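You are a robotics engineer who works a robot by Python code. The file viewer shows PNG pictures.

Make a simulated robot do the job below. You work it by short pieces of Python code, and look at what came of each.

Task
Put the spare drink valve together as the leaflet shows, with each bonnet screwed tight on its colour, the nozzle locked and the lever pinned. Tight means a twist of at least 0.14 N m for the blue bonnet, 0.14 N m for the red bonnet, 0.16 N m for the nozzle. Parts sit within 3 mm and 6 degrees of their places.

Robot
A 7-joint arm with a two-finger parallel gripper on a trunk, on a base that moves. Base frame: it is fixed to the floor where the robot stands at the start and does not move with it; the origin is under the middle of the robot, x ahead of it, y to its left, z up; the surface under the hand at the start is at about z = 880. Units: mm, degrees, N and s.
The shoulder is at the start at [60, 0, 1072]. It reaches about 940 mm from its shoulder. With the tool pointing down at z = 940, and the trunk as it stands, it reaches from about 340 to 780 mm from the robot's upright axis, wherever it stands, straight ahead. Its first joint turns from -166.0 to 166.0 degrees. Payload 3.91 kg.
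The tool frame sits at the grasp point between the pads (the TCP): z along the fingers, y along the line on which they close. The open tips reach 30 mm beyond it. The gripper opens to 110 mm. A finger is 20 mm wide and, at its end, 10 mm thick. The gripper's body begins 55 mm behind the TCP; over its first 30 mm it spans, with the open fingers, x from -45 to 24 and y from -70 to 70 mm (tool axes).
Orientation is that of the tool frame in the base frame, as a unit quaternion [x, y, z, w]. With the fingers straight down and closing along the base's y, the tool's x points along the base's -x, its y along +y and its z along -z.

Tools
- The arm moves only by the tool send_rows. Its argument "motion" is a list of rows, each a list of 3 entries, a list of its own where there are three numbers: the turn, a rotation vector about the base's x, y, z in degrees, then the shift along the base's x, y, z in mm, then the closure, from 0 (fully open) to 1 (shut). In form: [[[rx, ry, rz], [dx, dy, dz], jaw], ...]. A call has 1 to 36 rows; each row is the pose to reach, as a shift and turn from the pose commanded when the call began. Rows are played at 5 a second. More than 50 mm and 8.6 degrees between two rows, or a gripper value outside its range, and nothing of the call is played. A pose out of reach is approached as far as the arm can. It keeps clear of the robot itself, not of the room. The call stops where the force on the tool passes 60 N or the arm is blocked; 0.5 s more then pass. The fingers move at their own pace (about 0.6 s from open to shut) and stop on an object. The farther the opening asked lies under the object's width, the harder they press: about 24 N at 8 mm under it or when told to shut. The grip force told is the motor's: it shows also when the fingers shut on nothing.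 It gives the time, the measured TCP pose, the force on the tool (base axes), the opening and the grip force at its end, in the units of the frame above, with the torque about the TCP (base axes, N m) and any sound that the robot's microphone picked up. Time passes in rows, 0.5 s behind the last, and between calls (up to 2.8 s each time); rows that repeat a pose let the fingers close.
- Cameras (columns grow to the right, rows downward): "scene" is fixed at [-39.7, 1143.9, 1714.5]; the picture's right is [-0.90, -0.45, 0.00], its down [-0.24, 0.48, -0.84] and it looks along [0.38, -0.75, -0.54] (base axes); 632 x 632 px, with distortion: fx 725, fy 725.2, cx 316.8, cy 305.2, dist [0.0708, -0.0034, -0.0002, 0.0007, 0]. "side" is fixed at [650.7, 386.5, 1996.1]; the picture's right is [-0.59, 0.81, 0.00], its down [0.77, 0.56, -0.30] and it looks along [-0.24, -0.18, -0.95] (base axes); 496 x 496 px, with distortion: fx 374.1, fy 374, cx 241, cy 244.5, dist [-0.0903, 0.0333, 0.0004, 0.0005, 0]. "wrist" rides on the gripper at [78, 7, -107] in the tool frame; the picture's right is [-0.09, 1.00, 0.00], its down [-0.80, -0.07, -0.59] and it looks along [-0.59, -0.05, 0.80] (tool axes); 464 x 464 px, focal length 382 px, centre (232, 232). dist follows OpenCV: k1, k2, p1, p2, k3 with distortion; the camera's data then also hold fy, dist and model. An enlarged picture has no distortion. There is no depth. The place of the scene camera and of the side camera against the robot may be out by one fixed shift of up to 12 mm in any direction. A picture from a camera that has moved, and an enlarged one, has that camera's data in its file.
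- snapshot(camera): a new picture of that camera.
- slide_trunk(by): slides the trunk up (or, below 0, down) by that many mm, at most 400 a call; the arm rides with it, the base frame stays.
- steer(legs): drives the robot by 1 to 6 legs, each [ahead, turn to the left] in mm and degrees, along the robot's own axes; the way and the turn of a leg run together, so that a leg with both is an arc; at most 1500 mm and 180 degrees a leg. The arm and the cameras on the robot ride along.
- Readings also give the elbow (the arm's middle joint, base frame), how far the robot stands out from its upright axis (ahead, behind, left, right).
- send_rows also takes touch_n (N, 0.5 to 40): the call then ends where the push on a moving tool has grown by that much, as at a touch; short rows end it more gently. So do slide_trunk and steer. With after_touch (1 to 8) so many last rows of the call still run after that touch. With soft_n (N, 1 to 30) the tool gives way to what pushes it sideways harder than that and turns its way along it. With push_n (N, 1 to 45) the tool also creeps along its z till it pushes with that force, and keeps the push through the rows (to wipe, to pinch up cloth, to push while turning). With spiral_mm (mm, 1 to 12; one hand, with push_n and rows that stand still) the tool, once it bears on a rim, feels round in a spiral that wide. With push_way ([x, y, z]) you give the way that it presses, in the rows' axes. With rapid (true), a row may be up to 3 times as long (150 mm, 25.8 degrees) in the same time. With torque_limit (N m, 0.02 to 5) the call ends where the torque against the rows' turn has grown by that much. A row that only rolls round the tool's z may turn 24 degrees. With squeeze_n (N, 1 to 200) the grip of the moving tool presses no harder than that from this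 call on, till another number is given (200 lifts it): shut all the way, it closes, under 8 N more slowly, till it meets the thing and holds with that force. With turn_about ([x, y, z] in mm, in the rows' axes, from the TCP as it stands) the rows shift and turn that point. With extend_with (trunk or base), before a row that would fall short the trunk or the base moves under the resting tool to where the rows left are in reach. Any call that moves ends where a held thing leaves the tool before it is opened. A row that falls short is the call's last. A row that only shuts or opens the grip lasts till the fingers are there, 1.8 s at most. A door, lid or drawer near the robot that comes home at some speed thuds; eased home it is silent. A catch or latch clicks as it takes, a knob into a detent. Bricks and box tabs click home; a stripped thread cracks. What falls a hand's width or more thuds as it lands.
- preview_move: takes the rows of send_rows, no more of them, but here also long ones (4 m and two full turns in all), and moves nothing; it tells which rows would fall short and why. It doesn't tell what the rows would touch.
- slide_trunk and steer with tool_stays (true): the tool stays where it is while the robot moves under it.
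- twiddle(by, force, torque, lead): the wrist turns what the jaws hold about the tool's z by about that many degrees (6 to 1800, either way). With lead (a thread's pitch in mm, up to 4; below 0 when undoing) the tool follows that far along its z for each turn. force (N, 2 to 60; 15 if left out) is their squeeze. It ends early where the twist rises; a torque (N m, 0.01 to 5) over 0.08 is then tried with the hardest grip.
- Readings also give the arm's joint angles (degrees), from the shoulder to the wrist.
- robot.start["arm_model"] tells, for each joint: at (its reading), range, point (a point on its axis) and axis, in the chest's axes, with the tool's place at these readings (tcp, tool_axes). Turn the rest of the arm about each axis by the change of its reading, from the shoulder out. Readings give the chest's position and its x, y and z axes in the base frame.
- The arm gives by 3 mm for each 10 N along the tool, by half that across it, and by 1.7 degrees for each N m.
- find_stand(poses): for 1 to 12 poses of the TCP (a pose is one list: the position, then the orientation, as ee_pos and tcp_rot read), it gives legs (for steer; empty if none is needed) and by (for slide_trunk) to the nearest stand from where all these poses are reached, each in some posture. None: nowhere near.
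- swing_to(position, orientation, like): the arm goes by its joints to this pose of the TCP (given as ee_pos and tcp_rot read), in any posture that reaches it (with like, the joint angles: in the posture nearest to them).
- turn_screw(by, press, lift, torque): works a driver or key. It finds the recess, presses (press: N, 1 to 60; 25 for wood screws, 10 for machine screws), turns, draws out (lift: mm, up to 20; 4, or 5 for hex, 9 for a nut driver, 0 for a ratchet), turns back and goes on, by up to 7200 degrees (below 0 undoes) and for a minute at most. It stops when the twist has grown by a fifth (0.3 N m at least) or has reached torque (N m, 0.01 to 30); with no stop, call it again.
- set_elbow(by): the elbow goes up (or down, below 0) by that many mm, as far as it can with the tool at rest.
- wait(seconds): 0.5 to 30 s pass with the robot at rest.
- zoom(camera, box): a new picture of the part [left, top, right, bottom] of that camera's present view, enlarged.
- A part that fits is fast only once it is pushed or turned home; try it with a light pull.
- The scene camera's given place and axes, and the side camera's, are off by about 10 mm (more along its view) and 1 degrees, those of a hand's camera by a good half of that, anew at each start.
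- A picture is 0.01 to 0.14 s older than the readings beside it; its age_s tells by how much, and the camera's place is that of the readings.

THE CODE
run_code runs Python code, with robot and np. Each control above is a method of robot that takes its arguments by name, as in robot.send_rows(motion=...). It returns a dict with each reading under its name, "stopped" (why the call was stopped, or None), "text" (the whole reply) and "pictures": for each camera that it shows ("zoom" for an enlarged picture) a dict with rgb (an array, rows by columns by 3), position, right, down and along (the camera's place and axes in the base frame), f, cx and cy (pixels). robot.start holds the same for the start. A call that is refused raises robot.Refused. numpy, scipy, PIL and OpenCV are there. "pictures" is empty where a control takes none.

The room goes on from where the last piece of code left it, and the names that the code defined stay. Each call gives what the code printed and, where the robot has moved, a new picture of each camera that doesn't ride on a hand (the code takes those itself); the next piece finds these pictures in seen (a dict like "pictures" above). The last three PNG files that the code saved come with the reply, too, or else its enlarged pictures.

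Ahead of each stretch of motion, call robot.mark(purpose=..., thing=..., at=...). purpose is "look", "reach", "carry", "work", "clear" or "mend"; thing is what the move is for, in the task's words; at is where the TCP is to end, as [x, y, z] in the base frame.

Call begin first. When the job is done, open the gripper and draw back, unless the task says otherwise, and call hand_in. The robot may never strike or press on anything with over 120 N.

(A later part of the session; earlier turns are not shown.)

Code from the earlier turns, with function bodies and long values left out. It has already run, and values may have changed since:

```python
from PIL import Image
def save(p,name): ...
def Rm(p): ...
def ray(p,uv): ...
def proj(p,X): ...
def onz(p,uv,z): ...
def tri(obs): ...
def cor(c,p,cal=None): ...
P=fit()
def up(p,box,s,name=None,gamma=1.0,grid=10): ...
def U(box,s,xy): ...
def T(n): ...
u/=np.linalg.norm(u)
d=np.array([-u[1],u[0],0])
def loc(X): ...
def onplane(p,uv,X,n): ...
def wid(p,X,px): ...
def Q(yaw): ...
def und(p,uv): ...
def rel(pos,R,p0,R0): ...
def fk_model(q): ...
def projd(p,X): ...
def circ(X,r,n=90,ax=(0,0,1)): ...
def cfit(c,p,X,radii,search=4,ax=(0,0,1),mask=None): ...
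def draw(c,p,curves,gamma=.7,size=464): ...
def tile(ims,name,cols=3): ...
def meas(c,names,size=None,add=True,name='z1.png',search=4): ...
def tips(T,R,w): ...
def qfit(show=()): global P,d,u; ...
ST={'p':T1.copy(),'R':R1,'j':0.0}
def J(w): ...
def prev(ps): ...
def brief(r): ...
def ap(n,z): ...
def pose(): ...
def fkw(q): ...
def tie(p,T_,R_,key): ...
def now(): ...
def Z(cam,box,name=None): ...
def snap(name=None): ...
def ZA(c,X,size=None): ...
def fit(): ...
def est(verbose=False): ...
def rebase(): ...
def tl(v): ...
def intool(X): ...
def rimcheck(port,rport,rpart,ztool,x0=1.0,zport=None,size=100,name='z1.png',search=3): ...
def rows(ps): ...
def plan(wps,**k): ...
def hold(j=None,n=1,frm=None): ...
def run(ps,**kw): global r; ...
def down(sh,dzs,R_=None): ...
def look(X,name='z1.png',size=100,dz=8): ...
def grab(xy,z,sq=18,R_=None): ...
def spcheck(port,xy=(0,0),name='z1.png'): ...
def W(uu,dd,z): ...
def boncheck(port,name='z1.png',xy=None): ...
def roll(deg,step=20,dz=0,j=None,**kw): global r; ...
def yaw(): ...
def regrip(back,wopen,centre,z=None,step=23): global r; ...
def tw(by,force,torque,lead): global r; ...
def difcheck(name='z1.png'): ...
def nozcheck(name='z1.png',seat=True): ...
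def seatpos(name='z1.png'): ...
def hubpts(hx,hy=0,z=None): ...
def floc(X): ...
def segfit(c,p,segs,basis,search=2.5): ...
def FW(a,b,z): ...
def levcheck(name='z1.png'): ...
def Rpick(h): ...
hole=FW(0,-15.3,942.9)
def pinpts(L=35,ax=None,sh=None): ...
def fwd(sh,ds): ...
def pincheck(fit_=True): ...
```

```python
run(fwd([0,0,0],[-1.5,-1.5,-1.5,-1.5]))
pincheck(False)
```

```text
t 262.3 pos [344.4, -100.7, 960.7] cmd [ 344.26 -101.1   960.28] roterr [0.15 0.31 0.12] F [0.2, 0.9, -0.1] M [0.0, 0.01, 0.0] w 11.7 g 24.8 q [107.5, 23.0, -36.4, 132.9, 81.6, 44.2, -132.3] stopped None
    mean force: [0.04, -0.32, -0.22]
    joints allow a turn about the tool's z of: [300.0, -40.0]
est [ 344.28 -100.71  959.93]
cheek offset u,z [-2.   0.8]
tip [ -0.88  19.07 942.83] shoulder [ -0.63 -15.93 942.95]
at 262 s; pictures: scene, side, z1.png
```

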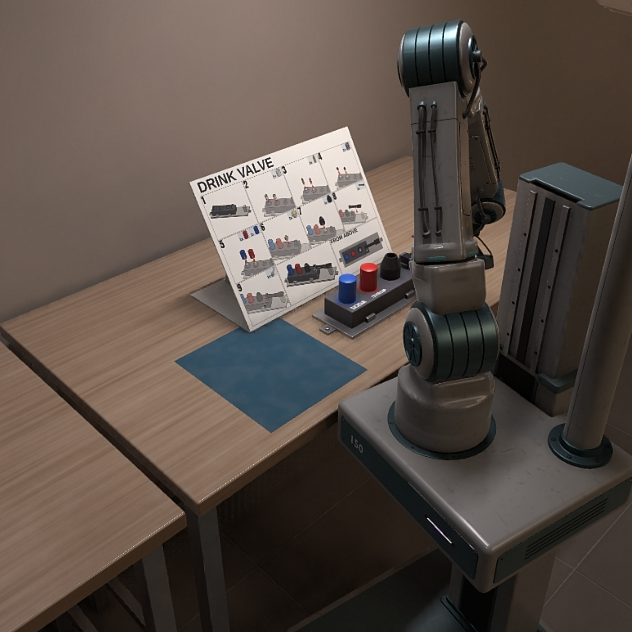

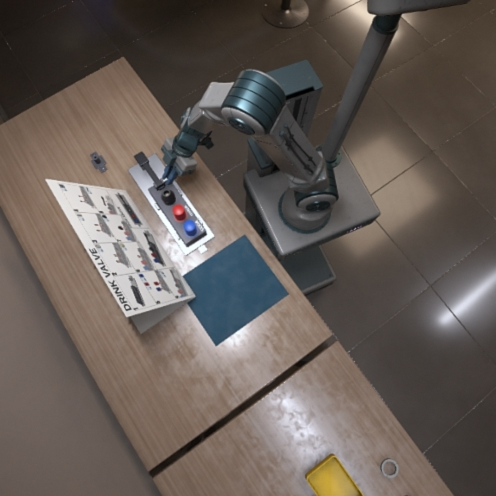

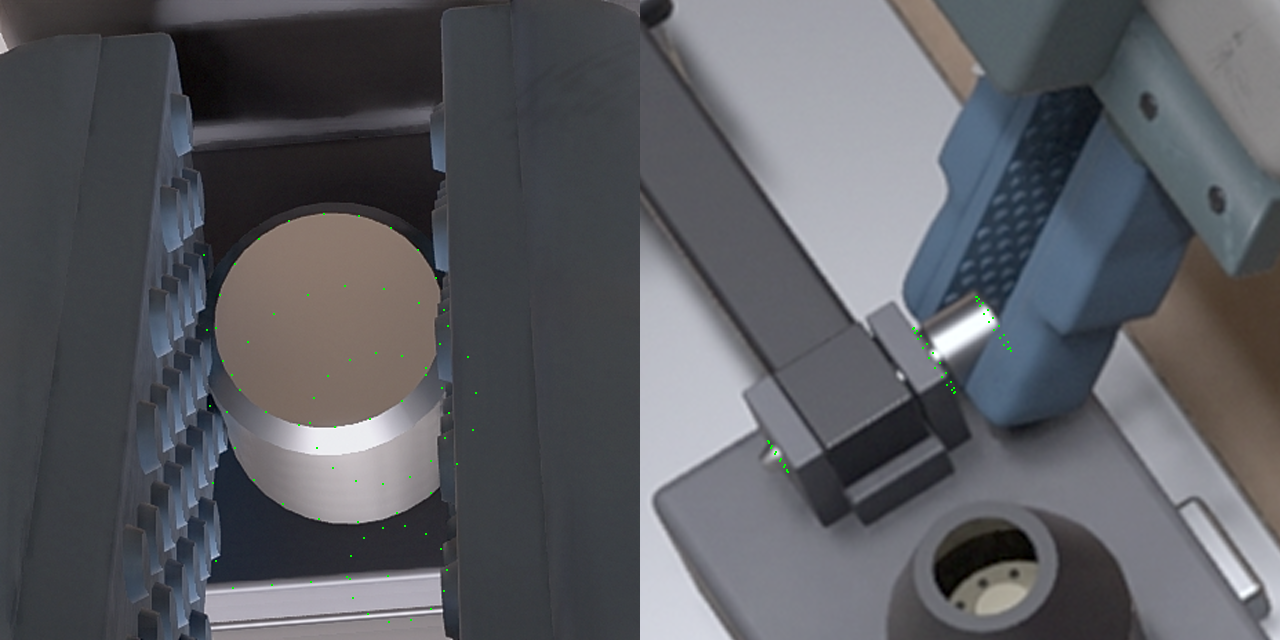

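```python
run(fwd([0,0,0],[1.3,2.6,3.8,5,6,7,7.5,7.5,7.5,7.5]),touch_n=20)
pincheck(False)
```

```text
t 264.5 pos [345.7, -102.2, 959.0] cmd [ 351.39 -103.12  959.93] roterr [ 0.4   0.75 -0.06] F [-12.9, 6.5, -2.4] M [0.13, 0.23, 0.06] w 11.7 g 23.6 q [106.9, 23.2, -36.5, 132.3, 80.7, 43.7, -130.7] stopped None
    mean force: [-12.45, 7.04, -2.02]
    joints allow a turn about the tool's z of: [300.0, -40.0]
est [ 346.17 -102.36  960.1 ]
cheek offset u,z [-1.6  1.1]
tip [  0.13  21.19 942.31] shoulder [  0.33 -13.8  942.82]
at 265 s; pictures: scene, side, z1.png
```

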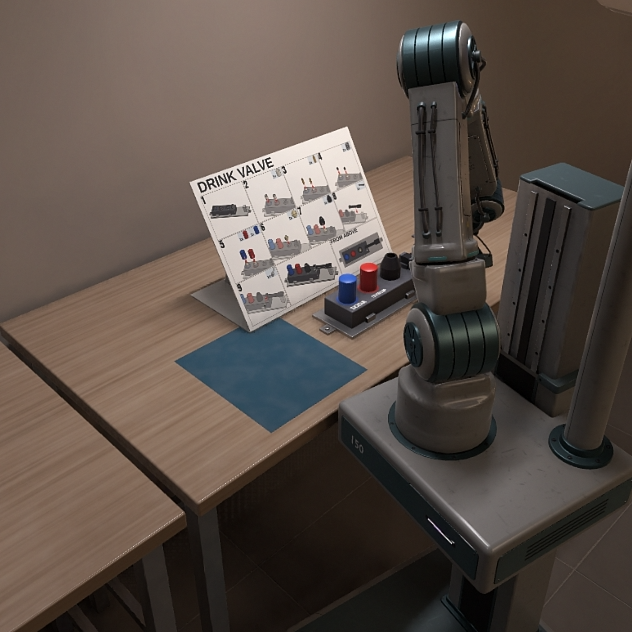

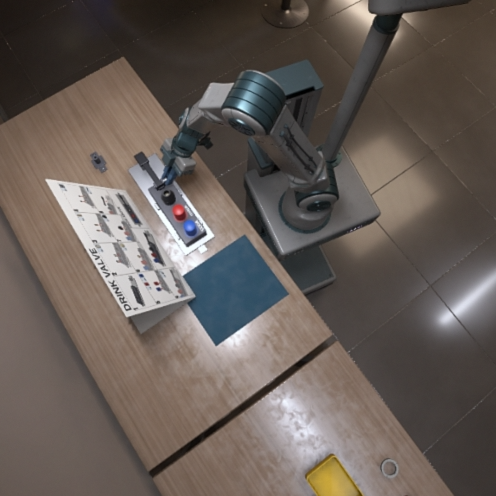

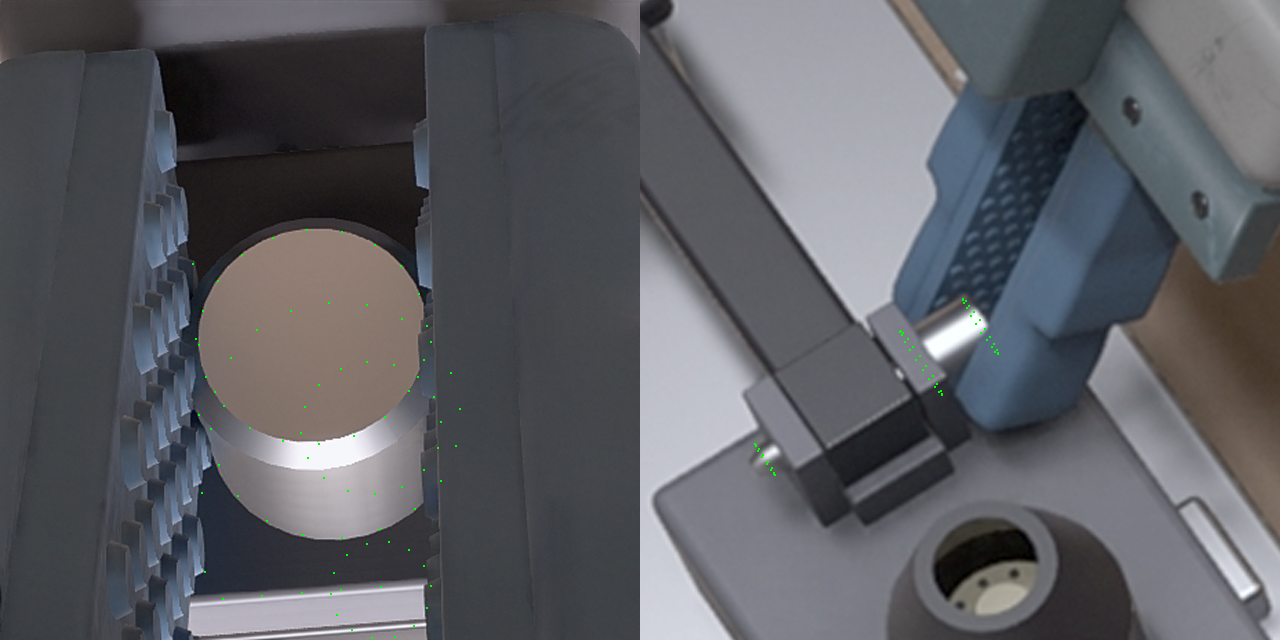

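```python
robot.mark(purpose="clear",thing="pin",at=list(ST['p']-d*35+[0,0,120]))
s_=-4.0*d
run([(ST['p']+s_*.5,ST['Rc'],1.0),(ST['p']+s_,ST['Rc'],1.0),(ST['p']+s_,ST['Rc'],J(26))])
ps=plan([(ST['p']-d*28+[0,0,42],None,None),(ST['p']-d*35+[0,0,120],None,J(80))],blend=20)
t_=prev(ps);print(t_)
if t_.startswith('every'): run(ps)
snap('z1.png');save(ZA('s',W(140,0,940),110),'z2.png');save(ZA('c',W(100,0,940),120),'z3.png')
```

```text
t 265.6 pos [346.9, -100.9, 959.2] cmd [ 342.38 -101.07  960.1 ] roterr [-0.33 -0.91  0.12] F [0.3, 0.0, 0.5] M [0.0, -0.02, 0.01] w 26.7 g 0.1 q [107.3, 23.2, -36.2, 132.7, 82.3, 44.2, -132.4] stopped None
    joints allow a turn about the tool's z of: [300.0, -40.0]
est [ 347.33 -101.81  959.67]
every row is in reach
t 267.1 pos [314.3, -89.1, 1079.8] cmd [ 314.2   -90.54 1079.67] roterr [ 0.19  0.18 -0.31] F [-1.0, -0.2, 0.2] M [0.0, 0.0, 0.01] w 80.3 g 0.0 q [101.1, 3.8, -44.4, 128.7, 51.3, 46.5, -103.0] stopped None
    joints allow a turn about the tool's z of: [290.0, -70.0]
est [ 314.71  -90.5  1079.81]
at 267 s; pictures: scene, side, z1.png, z2.png, z3.png
```

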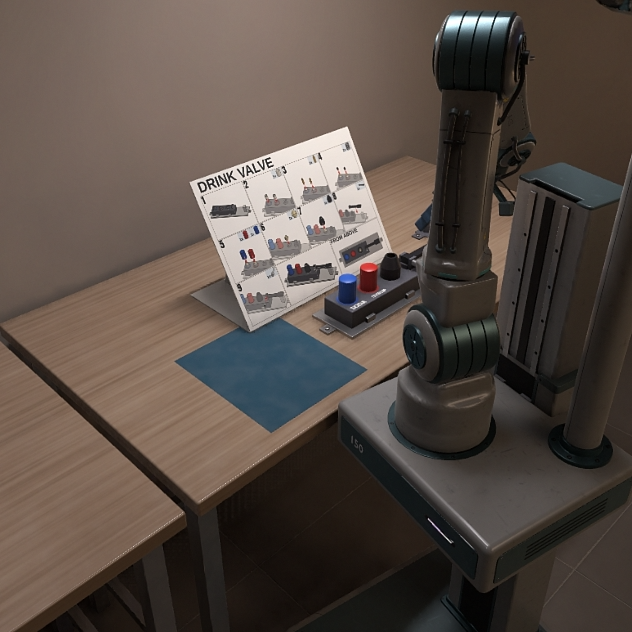

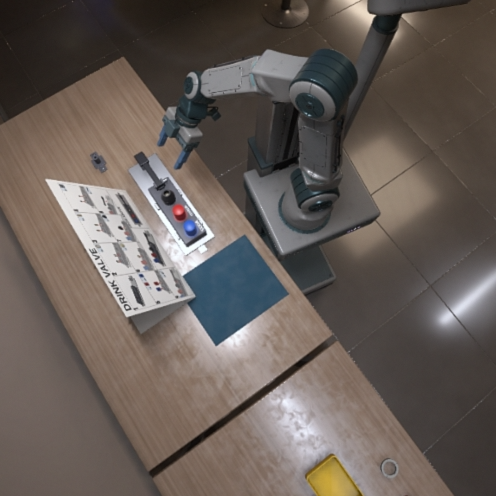

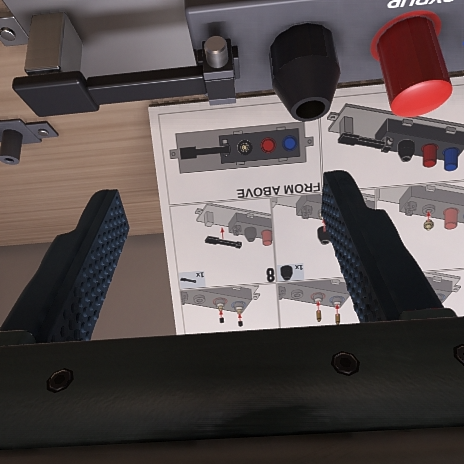

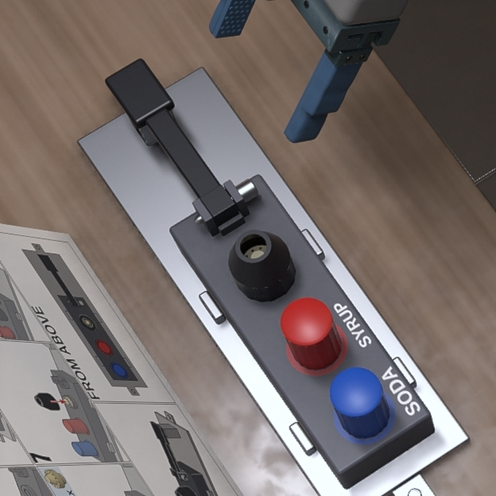

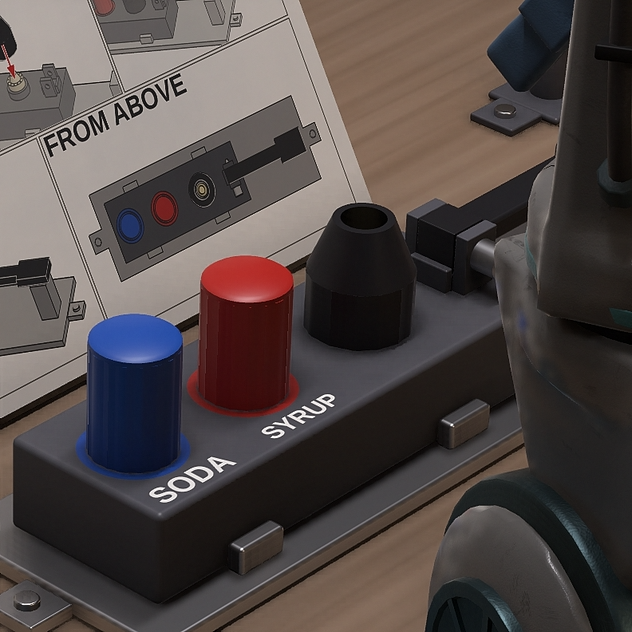

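```python
a=ZA('s',hole);b=ZA('c',hole);cv=[circ(hole,6.5,20,d),circ(hole-12.2*d,6.5,20,d)]
tile([draw('s',a,cv,size=496*3,gamma=.7)[474:1014,474:1014],draw('c',b,cv,size=632*3,gamma=.6)[678:1218,678:1218]],'z1.png')
ob=[]
for c in 'csw':
    p=ZA(c,ap('seat',973.3));X,rr,uv=cfit(c,p,ap('seat',973.3),[11.95,8.9],2);ob.append((cor(c,p),uv))
print('nozzle top',tri(ob),'expected z',927.2+46)
for n in ('blueport','redport'):
    ob=[]
    for c in 'cs':
        p=ZA(c,ap(n,971.8));X,rr,uv=cfit(c,p,ap(n,971.8),[17.1],2);ob.append((cor(c,p),uv))
    print(n,tri(ob),P[n][:2],'expected z',927.2+44.6)
g=Z('wrist',[160,70,320,230]);Image.fromarray(g['rgb'][::-1,::-1].copy()).resize((700,700)).save('z2.png')
Z('wrist',[0,0,260,260],'z3.png');
```

```text
nozzle top (array([402.44, -63.93, 973.67]), [0.5370131846839333, 0.364793865323489, 0.7643197430588193]) expected z 973.2
blueport (array([442.65,  55.67, 973.71]), [0.1467453810504882, 0.1467453810504201]) [442.95  55.35] expected z 971.8000000000001
redport (array([423.4 ,  -1.18, 973.66]), [0.16960216258183214, 0.16960216258178648]) [423.39  -1.33] expected z 971.8000000000001
at 267 s; pictures: z1.png, z2.png, z3.png
```

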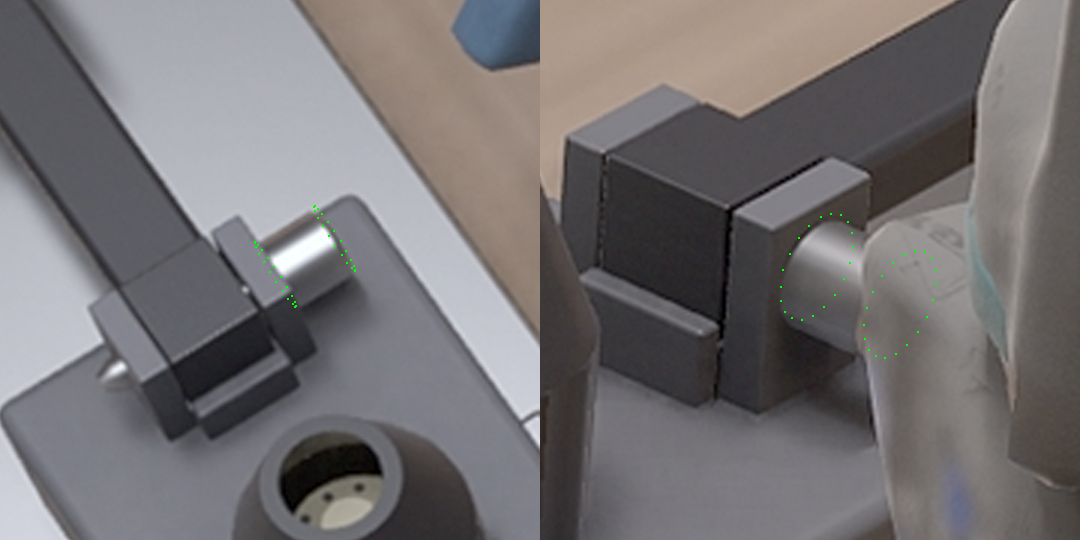

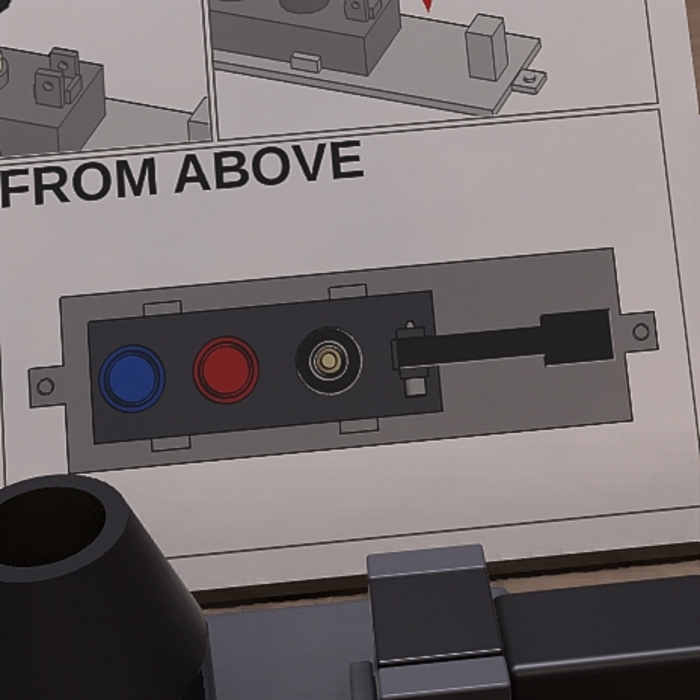

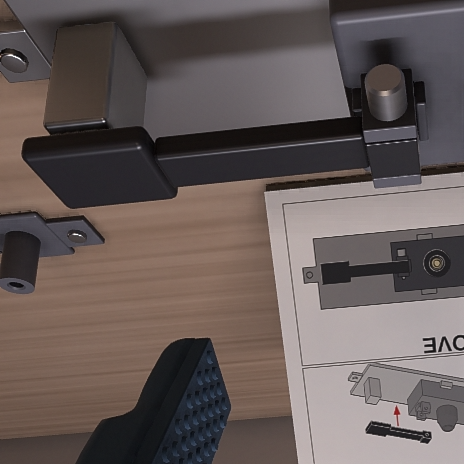

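Request:
hand_in()

```text
Handed in.
```

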